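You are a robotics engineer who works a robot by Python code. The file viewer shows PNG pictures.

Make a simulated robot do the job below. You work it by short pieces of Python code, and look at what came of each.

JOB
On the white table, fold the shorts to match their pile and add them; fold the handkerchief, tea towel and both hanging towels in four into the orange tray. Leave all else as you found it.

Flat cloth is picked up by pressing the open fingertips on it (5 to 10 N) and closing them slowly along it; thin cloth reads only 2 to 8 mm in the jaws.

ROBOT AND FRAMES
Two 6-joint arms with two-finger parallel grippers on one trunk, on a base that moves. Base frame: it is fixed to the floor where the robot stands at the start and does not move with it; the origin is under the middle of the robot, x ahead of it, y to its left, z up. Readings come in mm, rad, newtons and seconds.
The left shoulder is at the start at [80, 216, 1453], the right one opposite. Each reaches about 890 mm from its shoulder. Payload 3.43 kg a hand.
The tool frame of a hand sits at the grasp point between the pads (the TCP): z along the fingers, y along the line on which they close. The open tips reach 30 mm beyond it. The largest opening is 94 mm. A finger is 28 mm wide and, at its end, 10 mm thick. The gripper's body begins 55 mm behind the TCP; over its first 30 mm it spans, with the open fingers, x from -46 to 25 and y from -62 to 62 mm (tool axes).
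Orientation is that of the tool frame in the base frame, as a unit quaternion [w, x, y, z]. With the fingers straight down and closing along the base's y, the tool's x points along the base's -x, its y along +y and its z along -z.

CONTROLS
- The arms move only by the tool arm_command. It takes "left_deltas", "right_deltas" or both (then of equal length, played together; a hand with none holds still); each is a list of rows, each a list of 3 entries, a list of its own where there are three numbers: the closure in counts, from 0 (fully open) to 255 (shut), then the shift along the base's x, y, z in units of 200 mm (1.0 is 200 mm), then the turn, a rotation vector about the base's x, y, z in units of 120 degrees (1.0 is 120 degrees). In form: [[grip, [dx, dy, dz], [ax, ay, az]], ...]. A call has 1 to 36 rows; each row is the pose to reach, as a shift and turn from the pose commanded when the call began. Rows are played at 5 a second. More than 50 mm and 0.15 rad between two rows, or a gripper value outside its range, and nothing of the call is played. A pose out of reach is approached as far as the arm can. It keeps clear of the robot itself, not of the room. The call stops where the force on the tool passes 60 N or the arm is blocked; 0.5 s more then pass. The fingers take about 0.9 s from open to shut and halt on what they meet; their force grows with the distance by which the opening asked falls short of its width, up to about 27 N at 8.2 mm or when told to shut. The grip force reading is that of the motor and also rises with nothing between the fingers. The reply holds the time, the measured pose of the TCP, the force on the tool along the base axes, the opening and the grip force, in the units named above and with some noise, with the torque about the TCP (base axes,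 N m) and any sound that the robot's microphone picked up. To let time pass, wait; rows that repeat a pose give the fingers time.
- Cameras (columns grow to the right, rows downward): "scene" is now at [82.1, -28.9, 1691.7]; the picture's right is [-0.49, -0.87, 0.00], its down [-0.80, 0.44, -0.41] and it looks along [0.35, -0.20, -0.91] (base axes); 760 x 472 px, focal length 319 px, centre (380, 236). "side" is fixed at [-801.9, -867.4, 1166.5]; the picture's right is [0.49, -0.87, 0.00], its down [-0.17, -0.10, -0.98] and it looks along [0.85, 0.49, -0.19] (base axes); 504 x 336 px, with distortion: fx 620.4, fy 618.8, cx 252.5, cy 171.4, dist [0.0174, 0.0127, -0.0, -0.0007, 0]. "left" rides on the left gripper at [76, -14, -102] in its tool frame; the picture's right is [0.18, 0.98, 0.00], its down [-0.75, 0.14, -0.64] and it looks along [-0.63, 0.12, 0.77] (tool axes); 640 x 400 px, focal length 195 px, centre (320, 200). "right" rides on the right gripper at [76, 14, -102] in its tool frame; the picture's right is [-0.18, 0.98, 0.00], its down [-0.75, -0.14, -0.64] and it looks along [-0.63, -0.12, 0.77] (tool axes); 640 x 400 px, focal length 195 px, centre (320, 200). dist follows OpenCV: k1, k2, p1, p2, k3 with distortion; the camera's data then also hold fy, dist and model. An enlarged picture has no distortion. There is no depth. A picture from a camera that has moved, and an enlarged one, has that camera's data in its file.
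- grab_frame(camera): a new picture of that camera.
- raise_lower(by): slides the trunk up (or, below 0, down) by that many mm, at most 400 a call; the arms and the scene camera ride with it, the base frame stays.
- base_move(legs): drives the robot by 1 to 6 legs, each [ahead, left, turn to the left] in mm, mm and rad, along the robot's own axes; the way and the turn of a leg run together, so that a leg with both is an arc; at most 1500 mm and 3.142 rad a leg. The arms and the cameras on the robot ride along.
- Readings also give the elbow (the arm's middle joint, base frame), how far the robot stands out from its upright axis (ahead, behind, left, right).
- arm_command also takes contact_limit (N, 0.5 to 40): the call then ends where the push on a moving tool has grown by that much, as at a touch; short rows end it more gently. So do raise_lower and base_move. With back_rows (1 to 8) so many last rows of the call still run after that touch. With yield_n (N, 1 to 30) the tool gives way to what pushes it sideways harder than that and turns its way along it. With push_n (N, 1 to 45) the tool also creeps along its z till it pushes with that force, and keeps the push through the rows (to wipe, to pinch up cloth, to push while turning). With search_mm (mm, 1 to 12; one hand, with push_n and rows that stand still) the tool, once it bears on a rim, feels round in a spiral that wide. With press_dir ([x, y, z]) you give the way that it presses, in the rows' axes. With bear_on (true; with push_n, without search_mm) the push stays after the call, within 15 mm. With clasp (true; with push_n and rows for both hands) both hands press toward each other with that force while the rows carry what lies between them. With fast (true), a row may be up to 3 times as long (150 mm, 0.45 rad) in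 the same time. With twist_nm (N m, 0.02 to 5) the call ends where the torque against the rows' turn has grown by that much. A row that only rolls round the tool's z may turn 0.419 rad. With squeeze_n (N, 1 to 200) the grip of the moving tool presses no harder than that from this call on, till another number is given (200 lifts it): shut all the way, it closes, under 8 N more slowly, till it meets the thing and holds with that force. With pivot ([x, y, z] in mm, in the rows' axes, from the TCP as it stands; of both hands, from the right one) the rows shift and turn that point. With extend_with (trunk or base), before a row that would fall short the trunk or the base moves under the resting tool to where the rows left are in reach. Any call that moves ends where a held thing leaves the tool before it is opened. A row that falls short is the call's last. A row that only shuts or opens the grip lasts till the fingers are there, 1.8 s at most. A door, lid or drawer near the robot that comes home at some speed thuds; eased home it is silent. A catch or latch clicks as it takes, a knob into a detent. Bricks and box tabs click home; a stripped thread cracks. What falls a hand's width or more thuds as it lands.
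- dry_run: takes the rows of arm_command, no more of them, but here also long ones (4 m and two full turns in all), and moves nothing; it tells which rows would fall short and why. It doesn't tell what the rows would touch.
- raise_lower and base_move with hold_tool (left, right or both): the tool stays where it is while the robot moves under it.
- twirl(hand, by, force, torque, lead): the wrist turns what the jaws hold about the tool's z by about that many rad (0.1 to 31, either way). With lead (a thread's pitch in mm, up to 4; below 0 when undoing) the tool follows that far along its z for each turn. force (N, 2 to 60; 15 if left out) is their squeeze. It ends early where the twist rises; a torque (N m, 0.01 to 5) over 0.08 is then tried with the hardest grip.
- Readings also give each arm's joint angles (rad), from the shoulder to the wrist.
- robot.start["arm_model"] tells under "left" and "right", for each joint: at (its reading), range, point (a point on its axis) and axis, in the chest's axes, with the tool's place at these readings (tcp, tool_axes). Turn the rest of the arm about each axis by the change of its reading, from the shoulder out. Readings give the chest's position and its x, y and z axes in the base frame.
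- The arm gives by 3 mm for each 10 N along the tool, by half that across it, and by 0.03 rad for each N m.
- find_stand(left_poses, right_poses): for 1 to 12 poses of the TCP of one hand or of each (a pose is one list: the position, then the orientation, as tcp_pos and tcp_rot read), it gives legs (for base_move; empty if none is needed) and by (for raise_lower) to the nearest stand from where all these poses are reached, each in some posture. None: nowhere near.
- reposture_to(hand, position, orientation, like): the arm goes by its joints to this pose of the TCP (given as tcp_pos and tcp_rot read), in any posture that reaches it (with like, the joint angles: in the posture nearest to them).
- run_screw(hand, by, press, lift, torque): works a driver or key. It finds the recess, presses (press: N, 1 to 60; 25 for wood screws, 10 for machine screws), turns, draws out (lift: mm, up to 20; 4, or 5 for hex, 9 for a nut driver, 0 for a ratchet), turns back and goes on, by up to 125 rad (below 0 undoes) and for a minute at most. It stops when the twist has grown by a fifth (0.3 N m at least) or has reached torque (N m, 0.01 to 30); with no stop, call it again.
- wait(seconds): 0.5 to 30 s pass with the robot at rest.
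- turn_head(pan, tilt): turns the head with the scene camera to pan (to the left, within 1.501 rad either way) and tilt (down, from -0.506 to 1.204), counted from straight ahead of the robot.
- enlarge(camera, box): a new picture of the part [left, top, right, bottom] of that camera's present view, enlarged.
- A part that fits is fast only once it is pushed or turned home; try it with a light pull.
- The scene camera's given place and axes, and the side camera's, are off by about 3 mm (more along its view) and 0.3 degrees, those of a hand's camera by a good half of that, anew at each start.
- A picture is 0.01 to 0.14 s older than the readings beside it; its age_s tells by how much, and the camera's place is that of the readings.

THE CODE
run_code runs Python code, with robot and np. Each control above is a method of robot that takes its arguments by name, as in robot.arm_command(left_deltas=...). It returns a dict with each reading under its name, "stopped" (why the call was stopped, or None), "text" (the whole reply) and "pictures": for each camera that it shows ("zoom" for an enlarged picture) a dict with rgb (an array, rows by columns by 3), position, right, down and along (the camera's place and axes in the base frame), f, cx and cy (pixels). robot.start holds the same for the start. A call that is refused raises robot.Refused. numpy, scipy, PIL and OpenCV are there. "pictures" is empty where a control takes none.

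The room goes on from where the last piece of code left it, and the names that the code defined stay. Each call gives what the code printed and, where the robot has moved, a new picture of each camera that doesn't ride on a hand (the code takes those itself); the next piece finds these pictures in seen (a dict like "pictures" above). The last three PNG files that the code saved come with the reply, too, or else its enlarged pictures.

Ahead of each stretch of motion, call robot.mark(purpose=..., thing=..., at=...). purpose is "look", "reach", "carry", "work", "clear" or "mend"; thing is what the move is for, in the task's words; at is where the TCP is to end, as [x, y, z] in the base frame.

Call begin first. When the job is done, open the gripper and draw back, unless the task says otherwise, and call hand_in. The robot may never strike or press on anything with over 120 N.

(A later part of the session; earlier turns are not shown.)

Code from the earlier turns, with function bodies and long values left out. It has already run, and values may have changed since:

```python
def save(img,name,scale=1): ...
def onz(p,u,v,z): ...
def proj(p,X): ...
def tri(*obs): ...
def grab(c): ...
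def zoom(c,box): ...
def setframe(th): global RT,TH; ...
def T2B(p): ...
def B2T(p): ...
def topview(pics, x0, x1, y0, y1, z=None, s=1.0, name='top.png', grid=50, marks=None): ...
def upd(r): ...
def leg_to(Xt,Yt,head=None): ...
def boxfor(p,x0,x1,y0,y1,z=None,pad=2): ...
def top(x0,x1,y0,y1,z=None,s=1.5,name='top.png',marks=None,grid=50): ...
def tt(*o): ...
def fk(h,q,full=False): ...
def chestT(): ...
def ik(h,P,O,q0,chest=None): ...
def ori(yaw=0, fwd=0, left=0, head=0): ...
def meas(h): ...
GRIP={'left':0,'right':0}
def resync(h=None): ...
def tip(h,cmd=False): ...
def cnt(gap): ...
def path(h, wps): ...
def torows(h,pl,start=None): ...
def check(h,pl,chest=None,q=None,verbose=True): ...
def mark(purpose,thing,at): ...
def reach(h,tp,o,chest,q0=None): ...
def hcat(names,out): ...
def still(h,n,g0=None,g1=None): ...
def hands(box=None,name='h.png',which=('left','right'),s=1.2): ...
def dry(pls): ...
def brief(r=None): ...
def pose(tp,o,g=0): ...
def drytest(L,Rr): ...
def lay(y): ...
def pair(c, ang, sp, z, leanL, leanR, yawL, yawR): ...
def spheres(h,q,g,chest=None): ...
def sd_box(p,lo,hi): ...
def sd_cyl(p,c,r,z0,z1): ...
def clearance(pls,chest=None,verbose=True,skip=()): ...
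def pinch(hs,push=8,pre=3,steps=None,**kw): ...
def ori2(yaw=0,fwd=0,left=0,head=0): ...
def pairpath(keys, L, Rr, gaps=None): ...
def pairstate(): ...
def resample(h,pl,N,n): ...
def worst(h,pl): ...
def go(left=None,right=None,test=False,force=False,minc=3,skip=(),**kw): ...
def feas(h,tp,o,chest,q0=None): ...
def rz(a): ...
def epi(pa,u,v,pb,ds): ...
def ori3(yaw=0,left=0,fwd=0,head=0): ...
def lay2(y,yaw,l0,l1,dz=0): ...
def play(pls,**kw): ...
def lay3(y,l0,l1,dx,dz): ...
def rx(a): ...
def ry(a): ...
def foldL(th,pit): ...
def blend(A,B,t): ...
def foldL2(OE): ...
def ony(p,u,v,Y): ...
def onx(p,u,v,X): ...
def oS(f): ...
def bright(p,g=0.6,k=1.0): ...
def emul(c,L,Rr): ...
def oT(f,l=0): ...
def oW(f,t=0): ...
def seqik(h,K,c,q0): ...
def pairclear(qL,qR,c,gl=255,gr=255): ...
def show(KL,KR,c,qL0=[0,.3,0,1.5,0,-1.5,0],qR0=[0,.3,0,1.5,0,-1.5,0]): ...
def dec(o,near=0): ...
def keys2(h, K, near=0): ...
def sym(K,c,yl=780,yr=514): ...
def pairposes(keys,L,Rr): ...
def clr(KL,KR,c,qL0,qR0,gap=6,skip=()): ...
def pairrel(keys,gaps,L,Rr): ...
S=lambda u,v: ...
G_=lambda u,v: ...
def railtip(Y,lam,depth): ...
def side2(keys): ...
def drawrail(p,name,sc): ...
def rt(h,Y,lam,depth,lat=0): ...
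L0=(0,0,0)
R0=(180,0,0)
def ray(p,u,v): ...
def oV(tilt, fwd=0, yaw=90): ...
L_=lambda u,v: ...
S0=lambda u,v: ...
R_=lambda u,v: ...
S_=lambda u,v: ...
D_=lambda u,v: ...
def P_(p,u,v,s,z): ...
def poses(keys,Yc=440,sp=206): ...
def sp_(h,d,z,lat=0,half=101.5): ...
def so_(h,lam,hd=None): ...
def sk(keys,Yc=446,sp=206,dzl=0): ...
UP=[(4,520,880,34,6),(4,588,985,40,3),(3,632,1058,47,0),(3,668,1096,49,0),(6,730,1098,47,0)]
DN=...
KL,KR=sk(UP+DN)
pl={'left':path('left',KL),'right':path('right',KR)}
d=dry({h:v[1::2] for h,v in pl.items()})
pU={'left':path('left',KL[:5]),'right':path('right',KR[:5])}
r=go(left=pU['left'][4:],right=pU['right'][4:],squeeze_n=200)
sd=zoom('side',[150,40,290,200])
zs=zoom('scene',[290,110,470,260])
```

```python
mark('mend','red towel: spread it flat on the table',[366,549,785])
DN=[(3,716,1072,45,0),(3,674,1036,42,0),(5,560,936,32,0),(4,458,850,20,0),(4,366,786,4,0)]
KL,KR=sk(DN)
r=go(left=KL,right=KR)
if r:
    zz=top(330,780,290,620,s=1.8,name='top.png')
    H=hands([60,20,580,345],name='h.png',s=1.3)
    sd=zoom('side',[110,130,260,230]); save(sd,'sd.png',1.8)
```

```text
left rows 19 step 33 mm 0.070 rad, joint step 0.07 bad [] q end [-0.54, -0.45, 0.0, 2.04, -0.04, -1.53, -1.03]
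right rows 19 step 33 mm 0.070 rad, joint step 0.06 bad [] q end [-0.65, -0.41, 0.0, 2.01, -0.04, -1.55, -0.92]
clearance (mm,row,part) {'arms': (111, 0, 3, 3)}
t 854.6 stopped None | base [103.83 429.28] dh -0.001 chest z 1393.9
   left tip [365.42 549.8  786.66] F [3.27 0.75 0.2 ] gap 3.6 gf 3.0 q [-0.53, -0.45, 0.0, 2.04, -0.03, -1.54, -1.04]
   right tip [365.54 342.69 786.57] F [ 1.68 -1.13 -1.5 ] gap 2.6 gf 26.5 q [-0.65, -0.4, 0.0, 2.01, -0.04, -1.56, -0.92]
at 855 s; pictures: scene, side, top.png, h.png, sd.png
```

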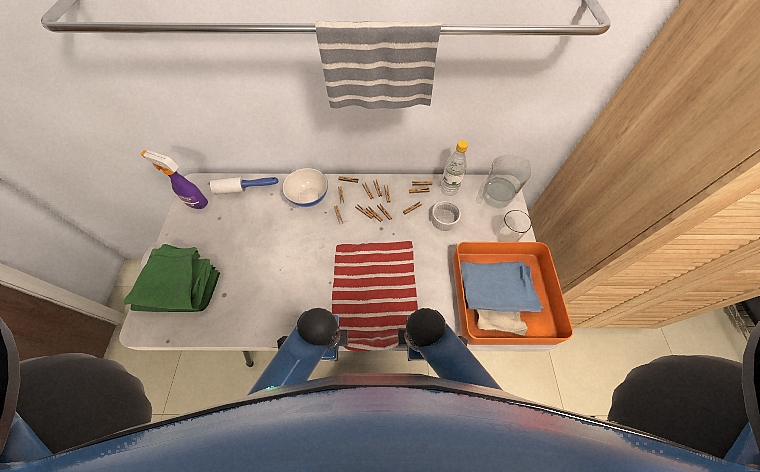

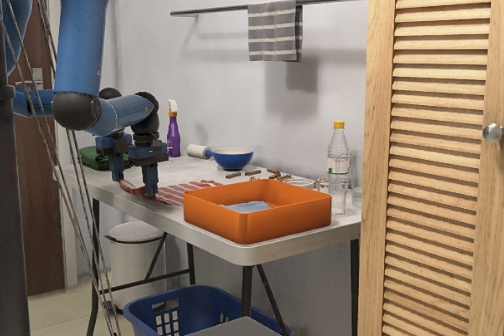

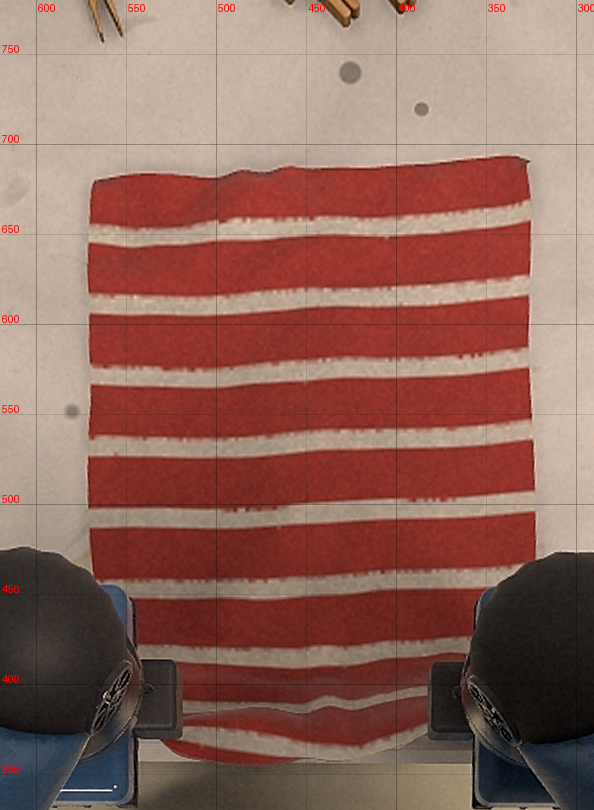

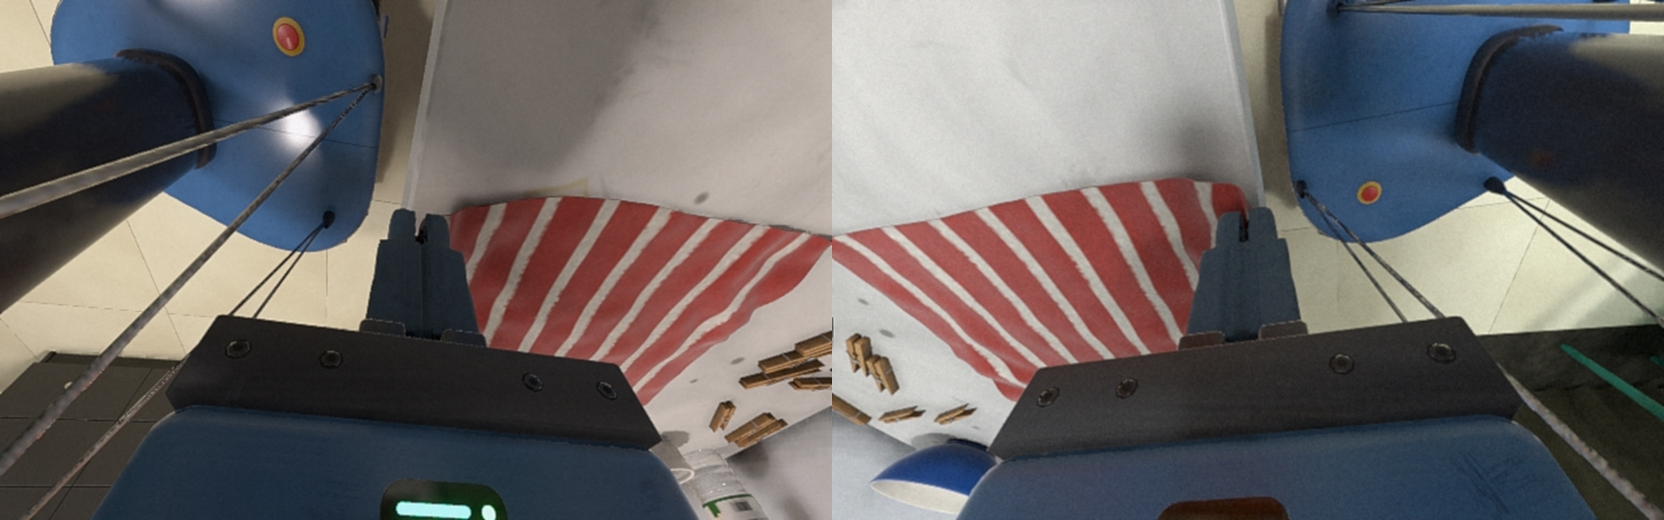

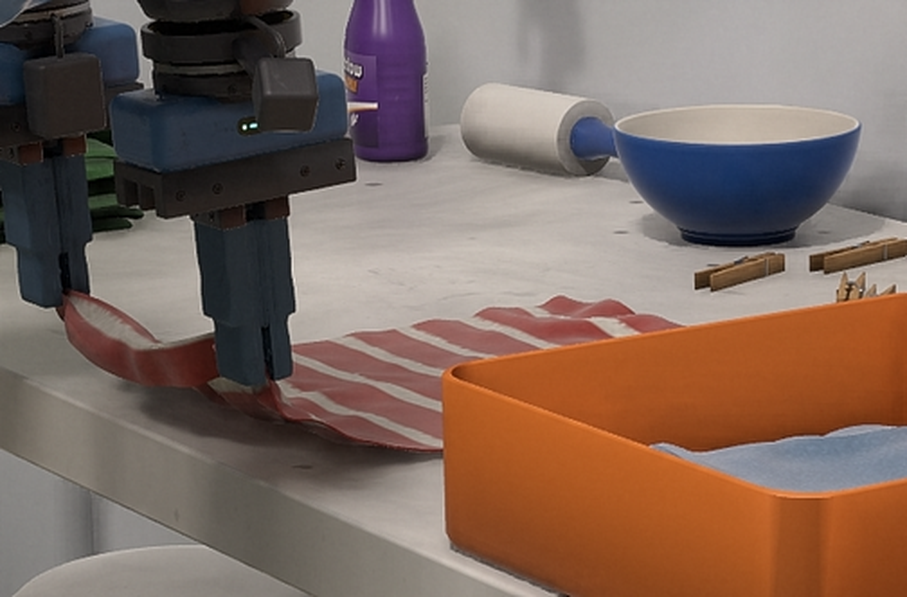

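```python
mark('clear','red towel: let the hem go over the table edge',[350,549,760])
KL=[(3,[351,550,759],ori2(-90,0,0,0),0),(3,[349,550,759],ori2(-90,0,0,0),34),(2,[356,550,792],ori2(-90,0,0,0),48)]
KR=[(3,[351,343,759],ori2(90,0,0,0),0),(3,[349,343,759],ori2(90,0,0,0),34),(2,[356,343,792],ori2(90,0,0,0),48)]
r=go(left=KL,right=KR)
if r:
    mark('reach','red towel: its middle line',[506,550,790])
    r=go(left=[(3,[440,550,805],ori2(-90,0,0,1),64),(3,[506,550,790],ori2(-90,0,0,2),70)],right=[(3,[444,345,805],ori2(90,0,0,1),64),(3,[514,346,790],ori2(90,0,0,2),70)])
    zz=top(300,750,290,620,s=1.8,name='top.png')
    H=hands([60,20,580,345],name='h.png',s=1.3)
    sd=zoom('side',[110,130,260,230]); save(sd,'sd.png',1.8)
```

```text
left rows 8 step 23 mm 0.021 rad, joint step 0.07 bad [] q end [-0.52, -0.44, 0.0, 2.05, -0.0, -1.61, -1.06]
right rows 8 step 23 mm 0.023 rad, joint step 0.07 bad [] q end [-0.63, -0.39, 0.0, 2.02, 0.0, -1.63, -0.94]
clearance (mm,row,part) {'arms': (113, 7, 3, 3)}
t 858.1 stopped None | base [103.83 429.28] dh -0.001 chest z 1393.9
   left tip [356.64 549.06 790.9 ] F [ 0.17  0.62 -1.2 ] gap 47.8 gf 0.0 q [-0.52, -0.44, 0.0, 2.05, -0.0, -1.6, -1.05]
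   right tip [356.19 342.52 791.6 ] F [ 0.45 -0.03 -3.7 ] gap 47.8 gf 0.1 q [-0.63, -0.39, 0.0, 2.02, 0.0, -1.62, -0.94]
left rows 6 step 31 mm 0.007 rad, joint step 0.08 bad [] q end [-0.29, -0.05, 0.0, 1.72, -0.0, -1.67, -1.24]
right rows 6 step 32 mm 0.006 rad, joint step 0.09 bad [] q end [-0.37, -0.0, 0.0, 1.67, 0.0, -1.67, -1.23]
clearance (mm,row,part) {'arms': (110, 4, 3, 3)}
t 860.1 stopped None | base [103.74 429.24] dh -0.001 chest z 1393.9
   left tip [506.15 550.23 790.4 ] F [-1.34 -0.68  0.4 ] gap 70.8 gf 0.0 q [-0.29, -0.05, 0.0, 1.72, 0.0, -1.68, -1.25]
   right tip [513.99 346.   790.3 ] F [-2.19  0.8  -1.6 ] gap 68.4 gf 0.0 q [-0.38, 0.0, 0.0, 1.66, 0.0, -1.67, -1.23]
at 860 s; pictures: scene, side, top.png, h.png, sd.png
```

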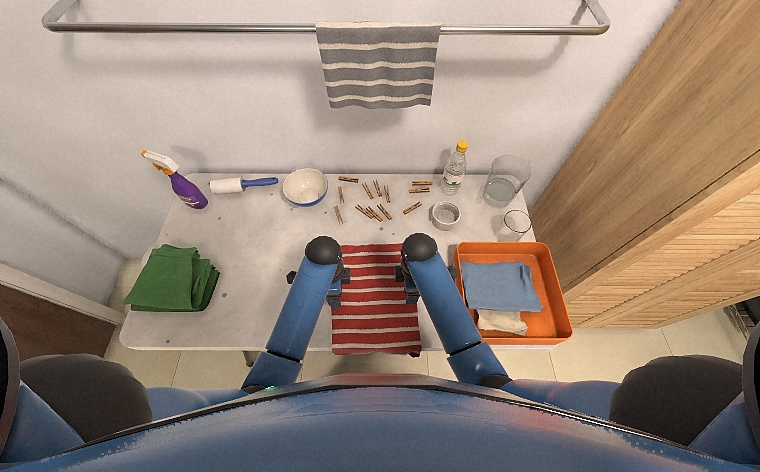

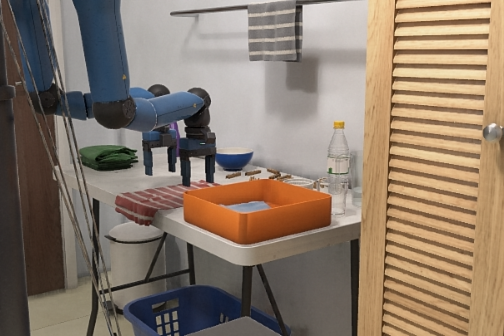

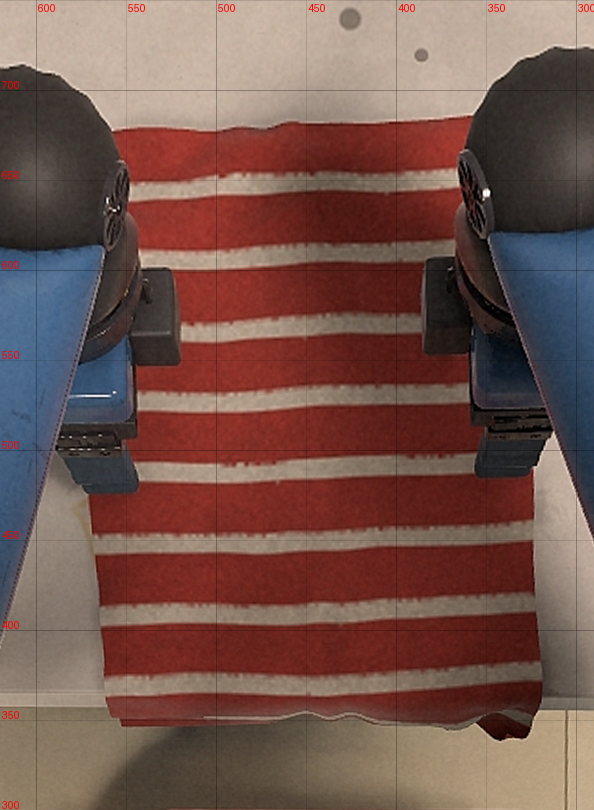

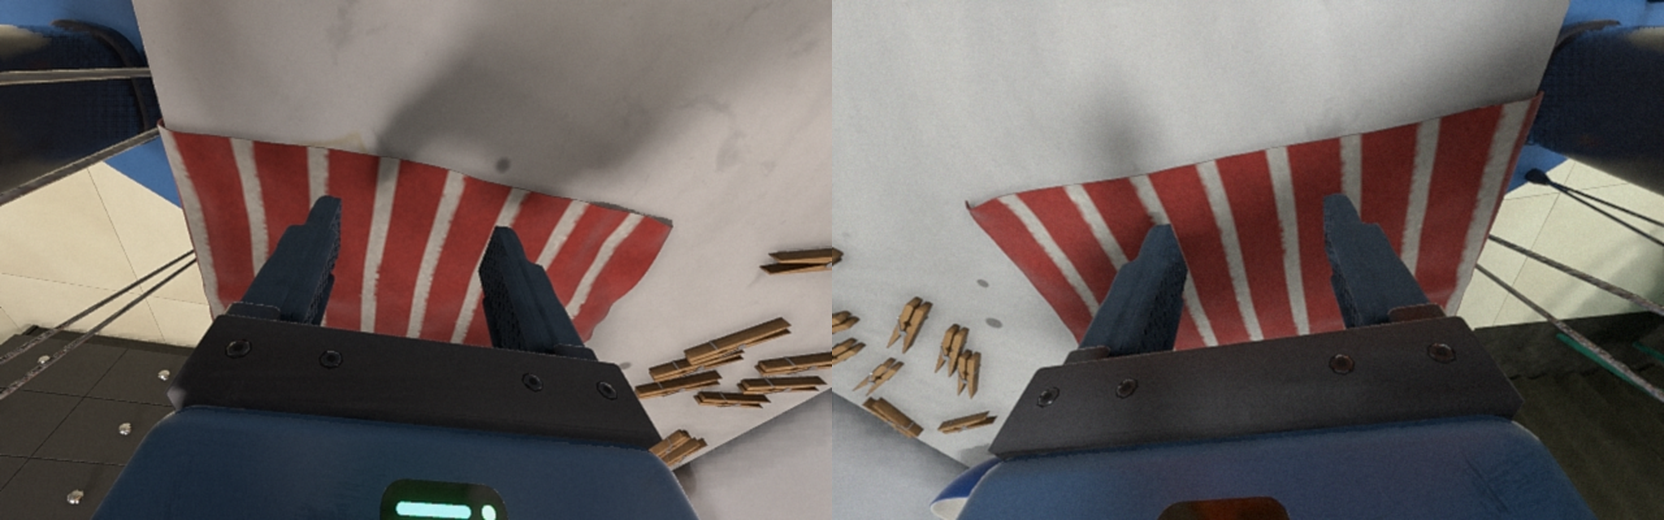

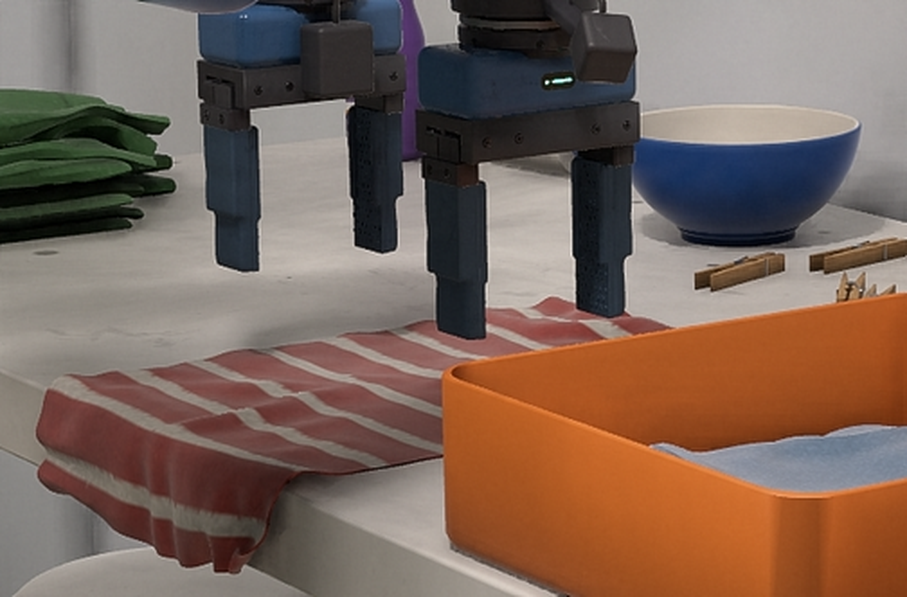

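```python
mark('reach','red towel: pinch its middle line',[501,550,743])
r=go(left=[(4,[501,550,746],ori2(-90,0,0,1.5),70)],right=[(4,[506,346,746],ori2(90,0,0,1.5),70)])
r=pinch(['left','right'],push=8,pre=3,steps=[57,44,31,18],press_dir=[0,0,-1])
H=hands([220,90,420,250],name='h.png',s=1.3)
zz=top(300,750,290,620,s=1.8,name='top.png')
```

```text
left rows 4 step 11 mm 0.001 rad, joint step 0.04 bad [] q end [-0.3, -0.05, 0.0, 1.59, -0.0, -1.53, -1.25]
right rows 4 step 11 mm 0.002 rad, joint step 0.04 bad [] q end [-0.38, -0.01, 0.0, 1.54, 0.0, -1.53, -1.22]
clearance (mm,row,part) {'arms': (110, 0, 3, 3)}
t 862.1 stopped None | base [103.83 429.28] dh -0.001 chest z 1393.9
   left tip [501.08 550.2  745.9 ] F [1.86 1.23 0.8 ] gap 70.8 gf 0.1 q [-0.29, -0.06, 0.0, 1.59, 0.0, -1.53, -1.24]
   right tip [506.7  346.26 746.2 ] F [-2.3  1.3  1. ] gap 68.4 gf 0.1 q [-0.39, -0.01, 0.0, 1.54, -0.0, -1.52, -1.22]
t 875.7 stopped None | base [103.83 429.28] dh -0.001 chest z 1394.0
   left tip [501.04 549.49 741.5 ] F [-1.05 -0.34  8.5 ] gap 6.0 gf 21.0 q [-0.29, -0.05, 0.0, 1.57, 0.0, -1.52, -1.25]
   right tip [507.84 346.92 741.9 ] F [0.67 2.25 7.9 ] gap 3.1 gf 9.3 q [-0.39, -0.0, 0.0, 1.52, -0.01, -1.51, -1.22]
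at 876 s; pictures: scene, side, h.png, top.png
```

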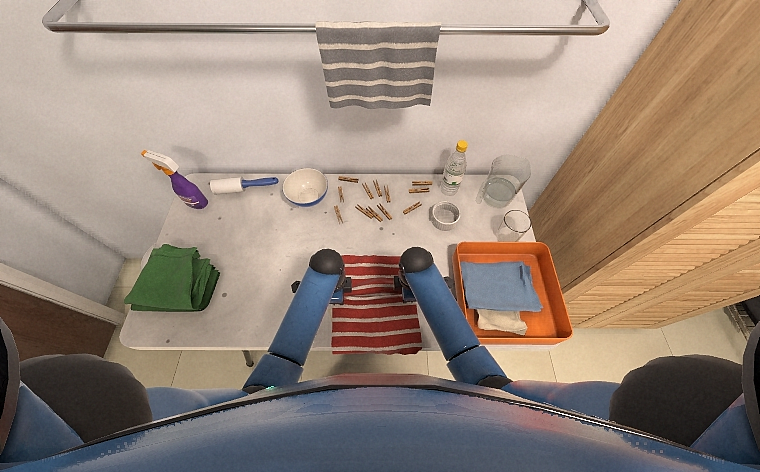

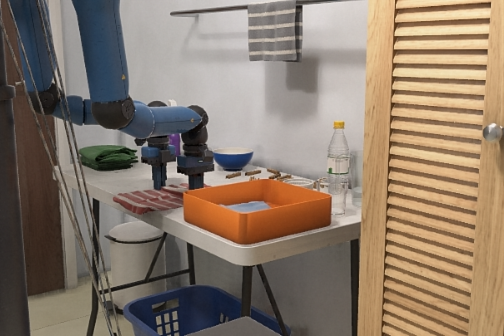

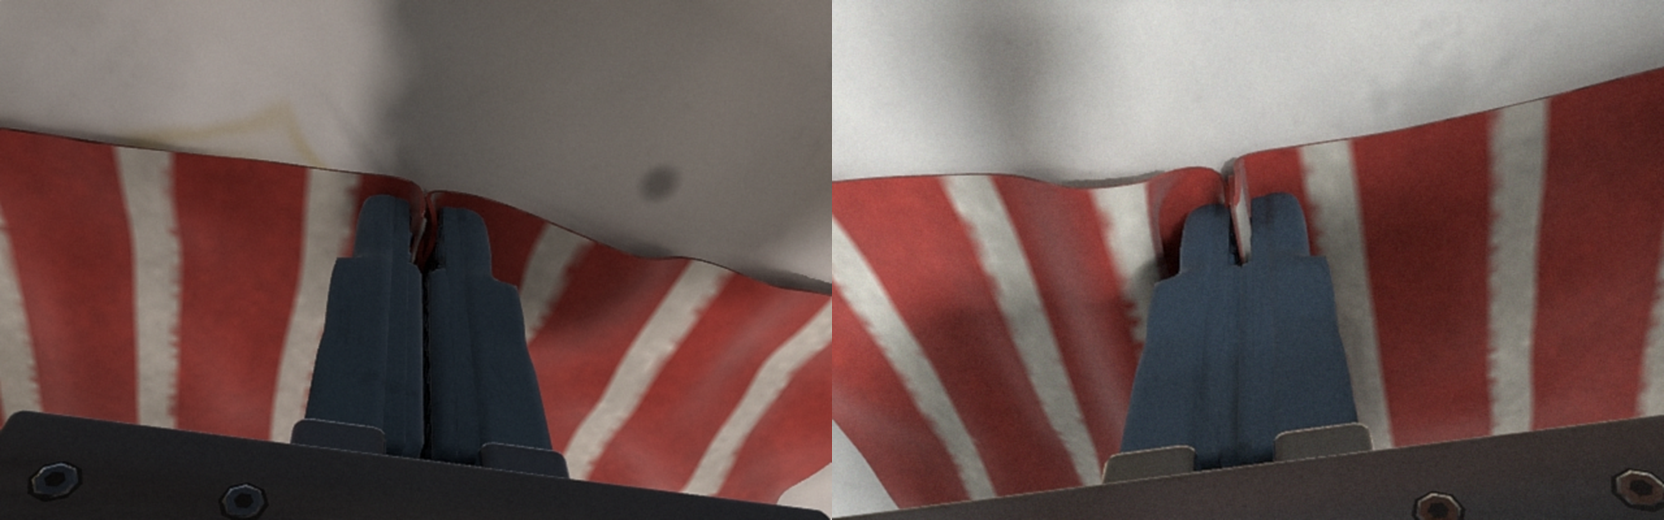

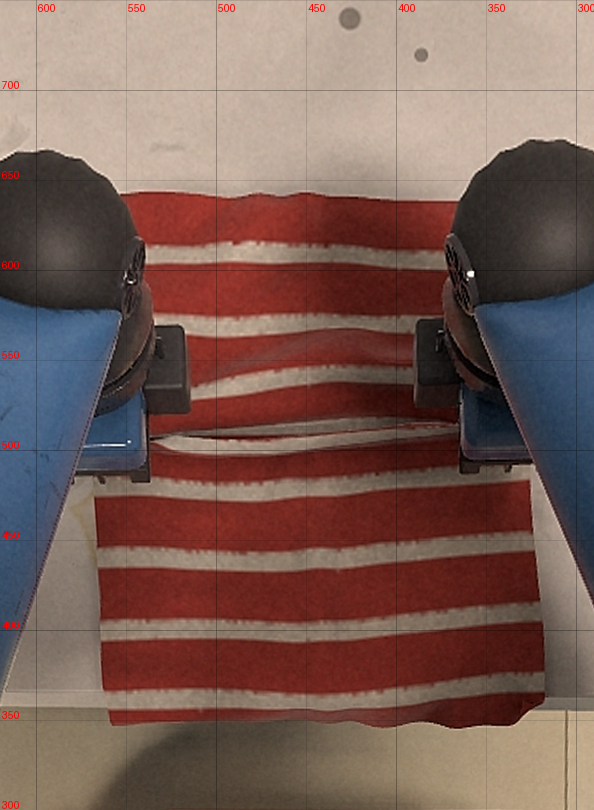

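```python
mark('work','red towel: lift it by the middle line to halve it',[683,524,935])
ps=pairstate(); print(ps)
pp=pairpath([ps+[0],(2,505,448,765,91,203,2),(4,515,446,860,89,203,12),(3,570,438,922,86,203,24),(5,664,424,936,80,203,36)],L0,R0)
r=go(left=pp['left'],right=pp['right'])
H=hands([130,50,510,290],name='h.png',s=1.3)
sd=zoom('side',[180,100,290,200]); save(sd,'sd.png',1.8)
p=grab('scene'); zs=zoom('scene',[300,190,460,300]); save(zs,'zs.png',1.4)
```

```text
[0, np.float64(504.4378552375106), np.float64(448.2039023093946), np.float64(741.901559379367), np.float64(91.92122445287269), np.float64(202.68848096688194)]
left rows 14 step 31 mm 0.079 rad, joint step 0.09 bad [] q end [-0.27, 0.09, 0.0, 1.88, -0.06, -1.34, -1.48]
right rows 14 step 29 mm 0.079 rad, joint step 0.10 bad [] q end [-0.38, 0.03, 0.0, 1.95, -0.32, -1.44, -1.06]
clearance (mm,row,part) {'arms': (109, 13, 3, 3)}
t 879.6 stopped None | base [103.83 429.28] dh -0.001 chest z 1393.9
   left tip [681.83 524.1  932.3 ] F [ 1.4  -0.49  0.3 ] gap 3.6 gf 27.0 q [-0.27, 0.09, 0.0, 1.88, -0.07, -1.34, -1.47]
   right tip [645.12 323.63 931.49] F [ 0.88  0.49 -1.3 ] gap 2.9 gf 8.9 q [-0.38, 0.03, 0.0, 1.95, -0.31, -1.43, -1.06]
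at 881 s; pictures: scene, side, h.png, sd.png, zs.png
```

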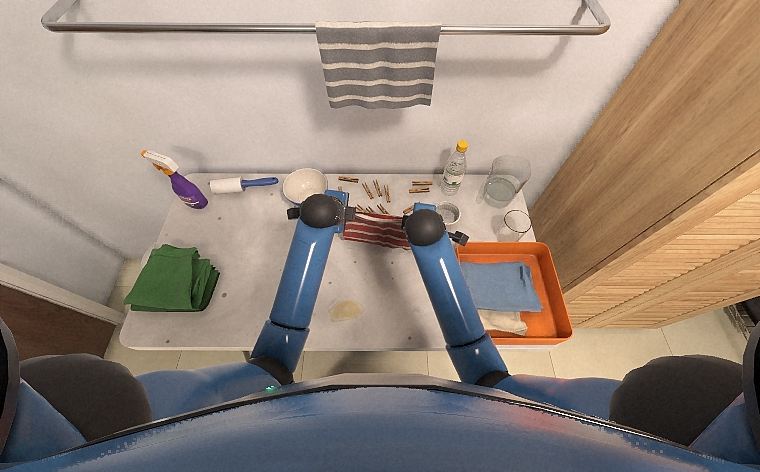

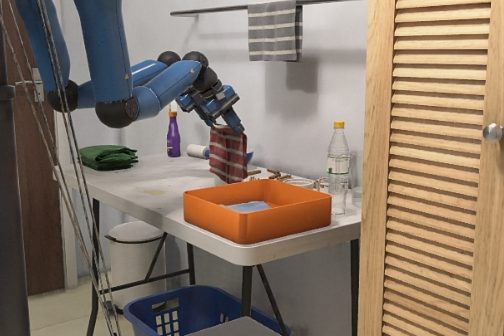

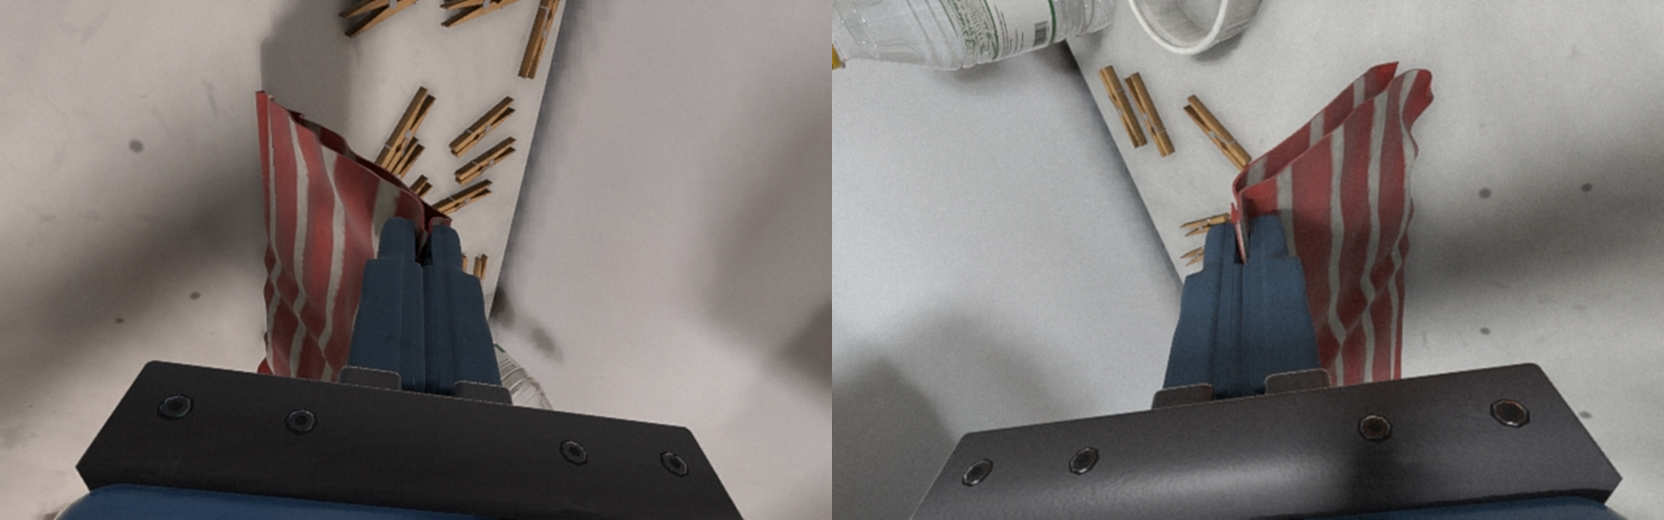

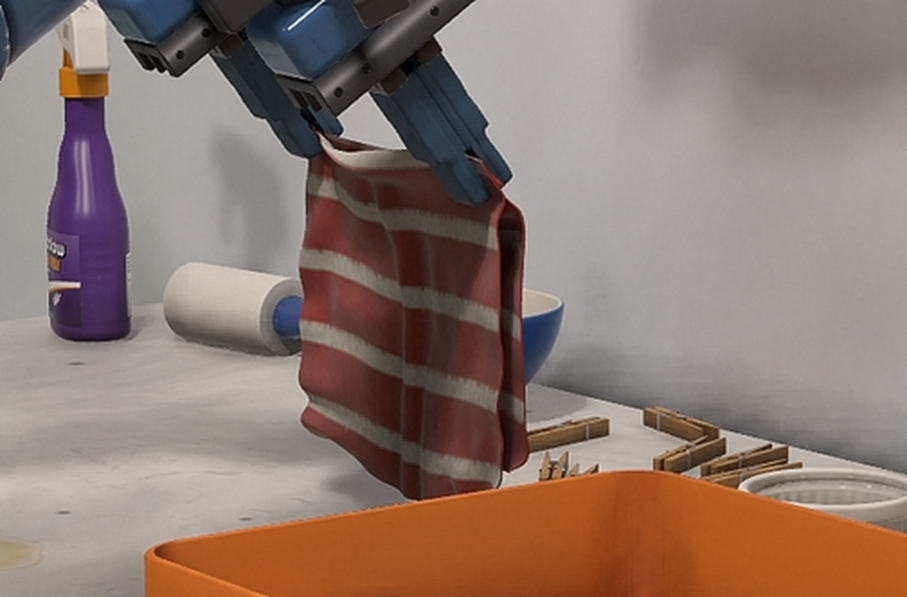

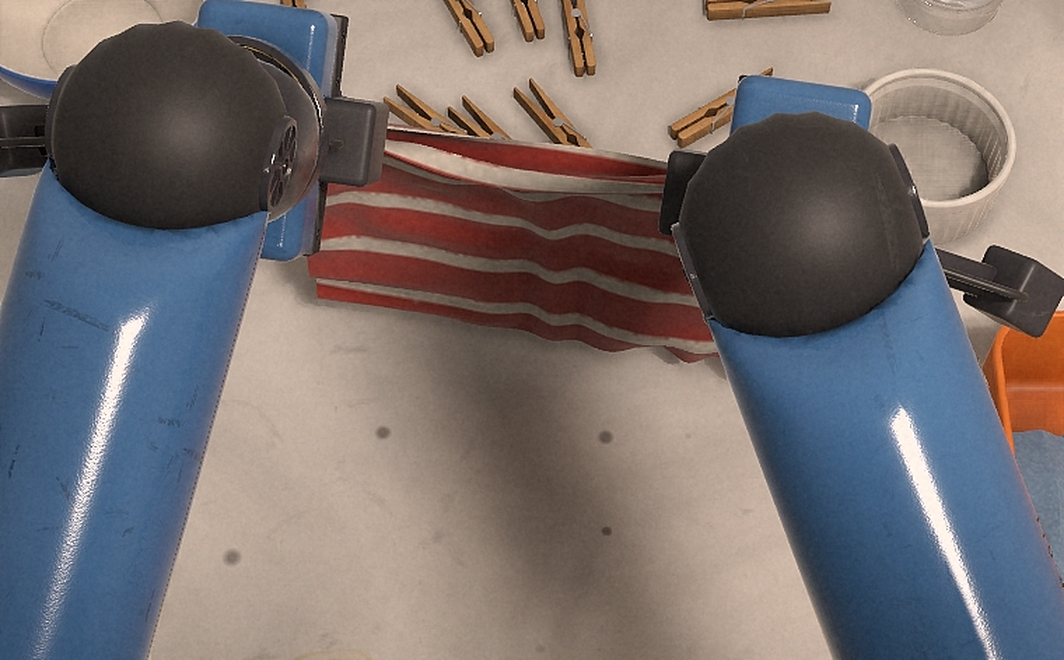

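```python
print('L corner',tt((H['left'],257/1.3,92/1.3),(zs,317/1.4,298/1.4)))
print('L corner',tt((H['left'],257/1.3,92/1.3),(sd,300/1.8,425/1.8)))
print('R far corner',tt((H['right'],(1398-832)/1.3,62/1.3),(sd,528/1.8,463/1.8)))
print('R near corner',tt((H['right'],(1428-832)/1.3,70/1.3),(sd,500/1.8,487/1.8)))
zr=zoom('right',[330,60,430,180]); save(zr,'zr.png',1.4)
zl=zoom('left',[205,80,305,200]); save(zl,'zl.png',1.4)
```

```text
L corner (array([679.97, 538.99, 780.86]), [3.2, 3.2])
L corner (array([681.9 , 537.42, 778.21]), [1.9, 1.9])
R far corner (array([643.23, 292.48, 800.2 ]), [6.8, 6.8])
R near corner (array([633.19, 301.19, 788.65]), [6.3, 6.3])
at 881 s; pictures: zr.png, zl.png
```

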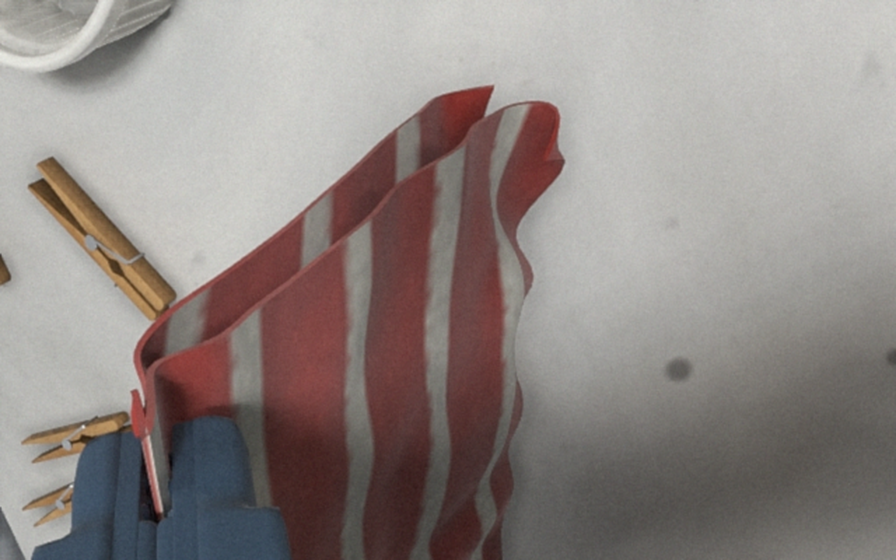

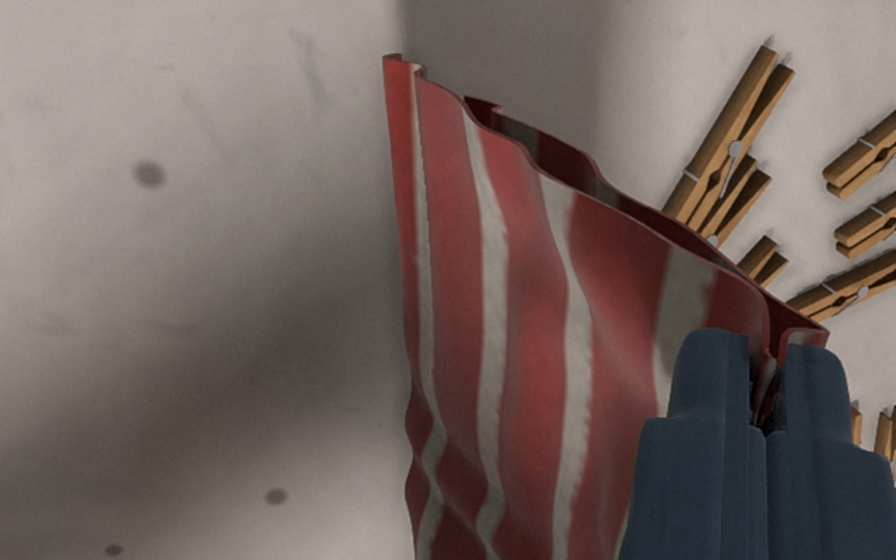

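```python
mark('work','red towel: lay it down halved',[499,562,760])
ps=pairstate()
pp=pairpath([ps+[36],(2,660,425,912,79,203,38),(2,641,429,899,78,203,39),(2,612,435,884,78,203,40),(3,560,446,850,78,203,42),(3,510,456,800,78,203,43),(3,478,463,761,78,203,43)],L0,R0)
r=go(left=pp['left'],right=pp['right'])
zz=top(400,720,270,620,s=2.2,name='top.png')
H=hands([130,50,510,290],name='h.png',s=1.3)
```

```text
left rows 15 step 25 mm 0.028 rad, joint step 0.08 bad [] q end [-0.32, -0.46, 0.0, 1.76, -0.14, -0.56, -1.37]
right rows 15 step 25 mm 0.031 rad, joint step 0.10 bad [] q end [-1.0, -0.34, 0.0, 1.69, -0.77, -1.16, -0.11]
clearance (mm,row,part) {'arms': (109, 14, 3, 3)}
t 884.2 stopped None | base [103.83 429.28] dh -0.001 chest z 1393.9
   left tip [497.99 563.05 761.05] F [ 2.14 -1.69  0.5 ] gap 3.6 gf 27.1 q [-0.31, -0.47, 0.0, 1.77, -0.13, -0.55, -1.38]
   right tip [456.64 363.64 761.67] F [1.37 0.37 0.4 ] gap 2.9 gf 8.7 q [-1.0, -0.34, 0.0, 1.69, -0.77, -1.16, -0.11]
at 884 s; pictures: scene, side, top.png, h.png
```

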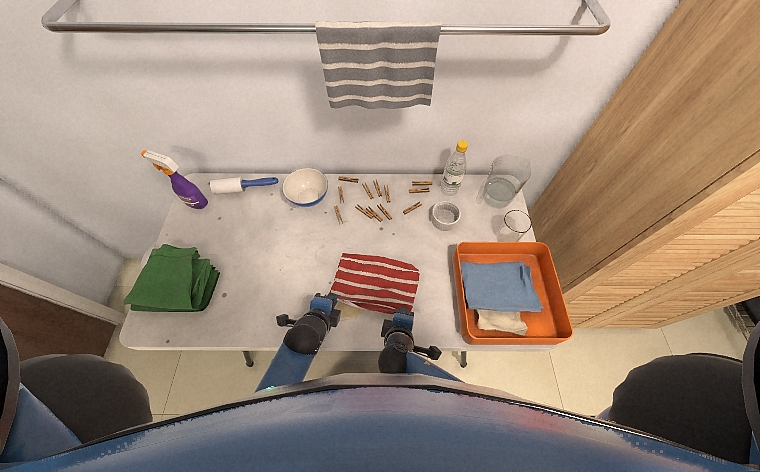

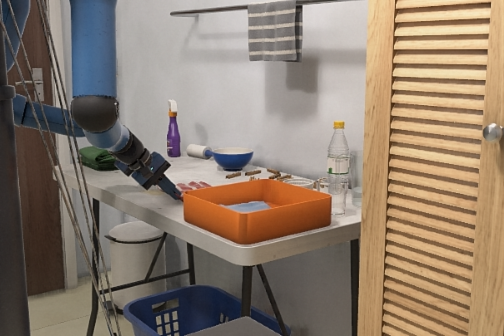

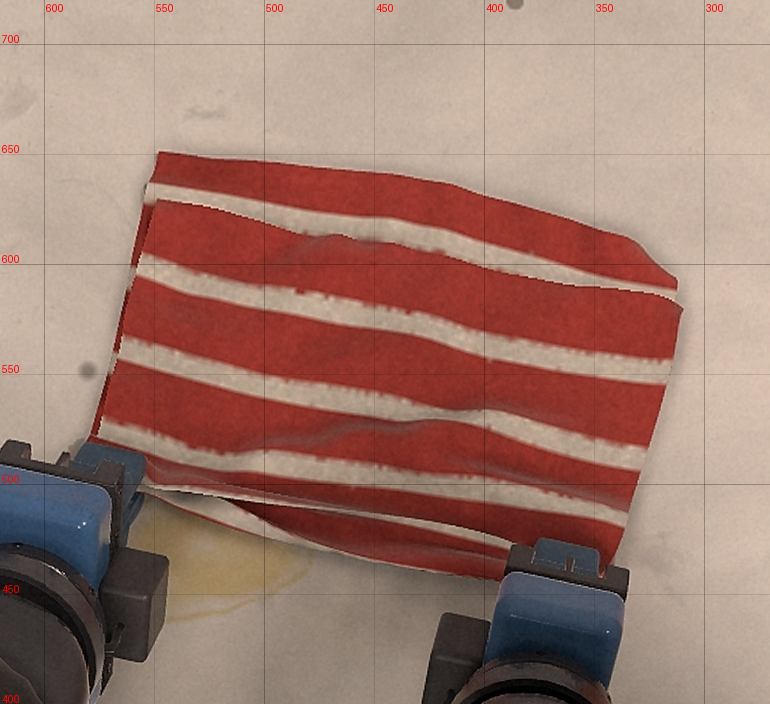

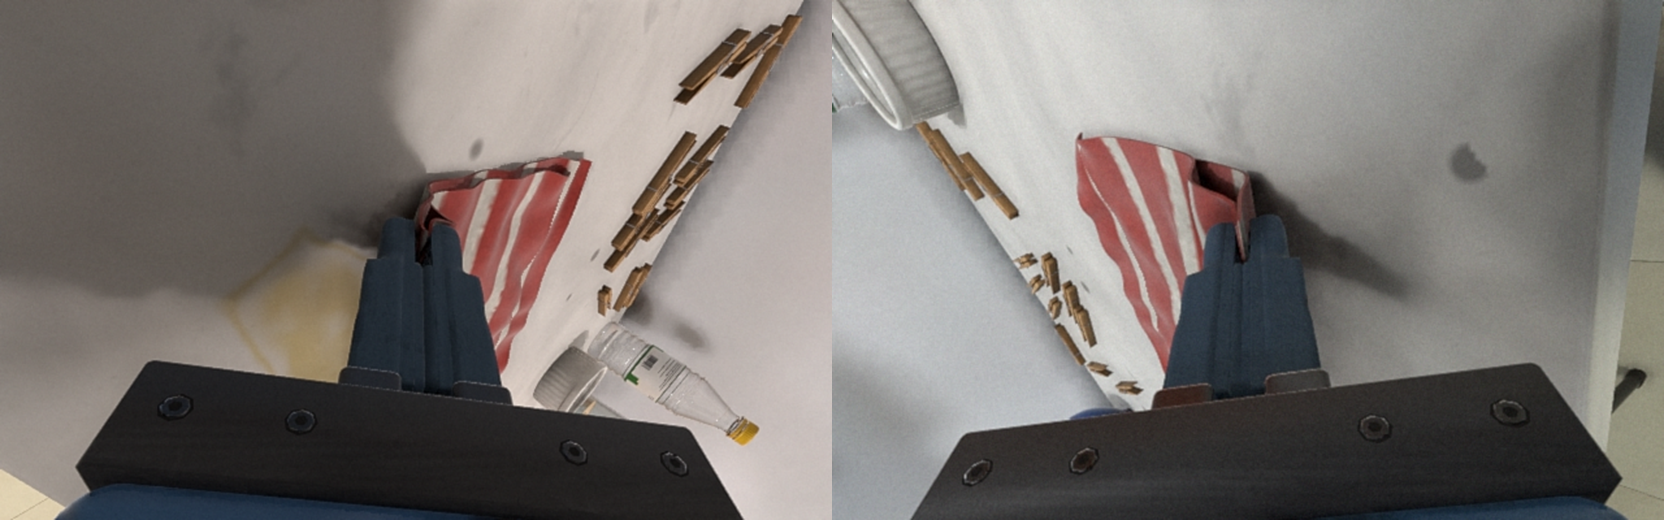

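```python
mark('clear','red towel: let go of the fold',[449,573,785])
def cl(X): return 463+(478-X)*0.2126
ps=pairstate()
keys=[ps+[43],(2,475,cl(475),759,78,203,39),(2,467,cl(467),757,78,203,30),(2,451,cl(451),755,78,203,18),(2,432,cl(432),757,78,203,6),(2,428,cl(428),788,78,203,0)]
pp=pairrel(keys,[16,19,22,22,28],L0,R0)
r=go(left=pp['left'][:3],right=pp['right'][:3])
if r and min(r['left_finger_gap'],r['right_finger_gap'])>12:
    r=go(left=pp['left'][3:],right=pp['right'][3:])
zz=top(400,720,270,620,s=2.2,name='top.png')
H=hands([60,20,580,345],name='h.png',s=1.3)
```

```text
left rows 3 step 2 mm 0.068 rad, joint step 0.10 bad [] q end [-0.31, -0.43, 0.0, 1.8, -0.08, -0.76, -1.43]
right rows 3 step 2 mm 0.068 rad, joint step 0.09 bad [] q end [-0.91, -0.34, 0.0, 1.74, -0.6, -1.18, -0.28]
clearance (mm,row,part) {'arms': (109, 2, 3, 3)}
t 885.6 stopped None | base [103.83 429.28] dh -0.001 chest z 1393.9
   left tip [493.37 562.97 758.42] F [ 4.24  0.51 -0.8 ] gap 17.8 gf 0.0 q [-0.31, -0.43, 0.0, 1.8, -0.09, -0.76, -1.42]
   right tip [450.94 365.11 757.39] F [-0.   -1.52 -1.5 ] gap 17.0 gf 0.0 q [-0.92, -0.34, 0.0, 1.74, -0.6, -1.17, -0.28]
left rows 7 step 21 mm 0.113 rad, joint step 0.15 bad [] q end [-0.27, -0.22, 0.0, 1.88, -0.0, -1.66, -1.51]
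right rows 7 step 21 mm 0.113 rad, joint step 0.11 bad [] q end [-0.61, -0.23, 0.0, 1.88, 0.0, -1.66, -0.75]
clearance (mm,row,part) {'arms': (109, 6, 3, 3)}
t 887.6 stopped None | base [103.83 429.28] dh -0.001 chest z 1393.9
   left tip [449.34 572.99 787.6 ] F [-0.75 -0.54 -2.2 ] gap 27.6 gf 0.0 q [-0.27, -0.22, 0.0, 1.87, 0.0, -1.66, -1.51]
   right tip [406.83 374.01 788.3 ] F [ 1.85  1.01 -3.3 ] gap 28.1 gf 0.0 q [-0.62, -0.22, 0.0, 1.88, -0.0, -1.66, -0.75]
at 888 s; pictures: scene, side, top.png, h.png
```

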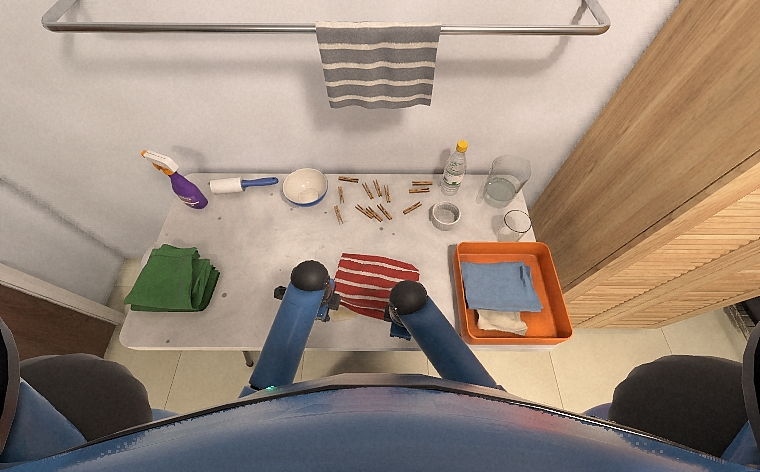

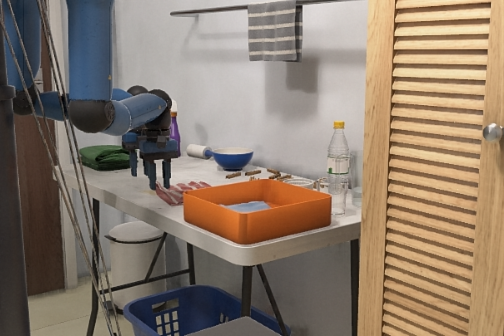

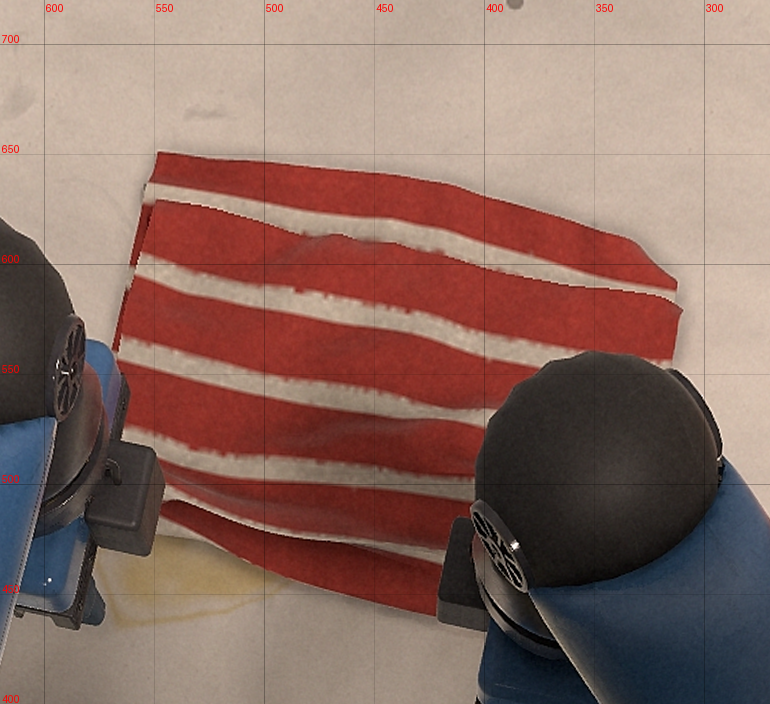

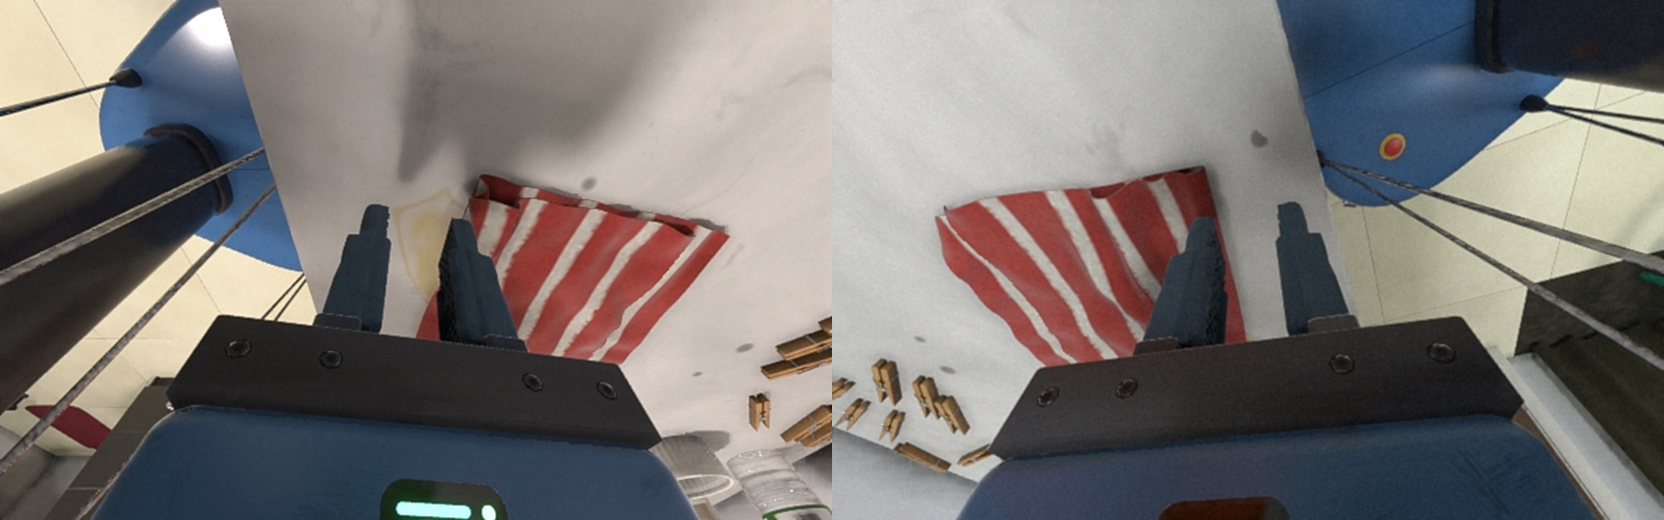

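```python
def pairwp(keys):
    # keys: (rows,cx,cy,z,ang,spacing,lean,leanL,leanR,gap) -> waypoint lists
    KL=[];KR=[]
    for n,cx,cy,z,ang,sp,lam,fl,fr,g in keys:
        u=np.array([np.cos(np.radians(ang)),np.sin(np.radians(ang)),0]); c=np.array([cx,cy,z])
        KL.append((n,c+u*sp/2,ori2(0,fl,lam,ang-180),g)); KR.append((n,c-u*sp/2,ori2(180,fr,lam,ang-180),g))
    return KL,KR
for fl in (6,10,14):
    KL,KR=pairwp([(4,478,462,812,105,196,0,2,0,45),(4,525,452,812,137,178,0,fl*.7,0,62),(5,548,446,785,167,156,0,fl,0,70),(3,548,446,746,167,156,0,fl,0,70)])
    print('lean',fl); go(left=KL,right=KR,test=True)
```

```text
lean 6
left rows 16 step 15 mm 0.140 rad, joint step 0.18 bad [] q end [-0.59, -0.09, 0.0, 1.62, -0.04, -1.43, 0.37]
right rows 16 step 27 mm 0.140 rad, joint step 0.18 bad [] q end [-0.45, 0.43, 0.0, 0.94, 0.0, -1.37, -2.47]
clearance (mm,row,part) {'arms': (33, 12, 2, 1)}
DRY: every row is in reach
lean 10
left rows 16 step 15 mm 0.141 rad, joint step 0.18 bad [] q end [-0.61, -0.13, 0.0, 1.65, -0.07, -1.36, 0.39]
right rows 16 step 27 mm 0.140 rad, joint step 0.18 bad [] q end [-0.45, 0.43, 0.0, 0.94, 0.0, -1.37, -2.47]
clearance (mm,row,part) {'arms': (44, 12, 2, 1)}
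DRY: every row is in reach
lean 14
left rows 16 step 15 mm 0.144 rad, joint step 0.17 bad [] q end [-0.63, -0.17, 0.0, 1.68, -0.1, -1.29, 0.42]
right rows 16 step 27 mm 0.140 rad, joint step 0.18 bad [] q end [-0.45, 0.43, 0.0, 0.94, 0.0, -1.37, -2.47]
clearance (mm,row,part) {'arms': (54, 12, 2, 1)}
DRY: every row is in reach
at 888 s; pictures: scene, side
```

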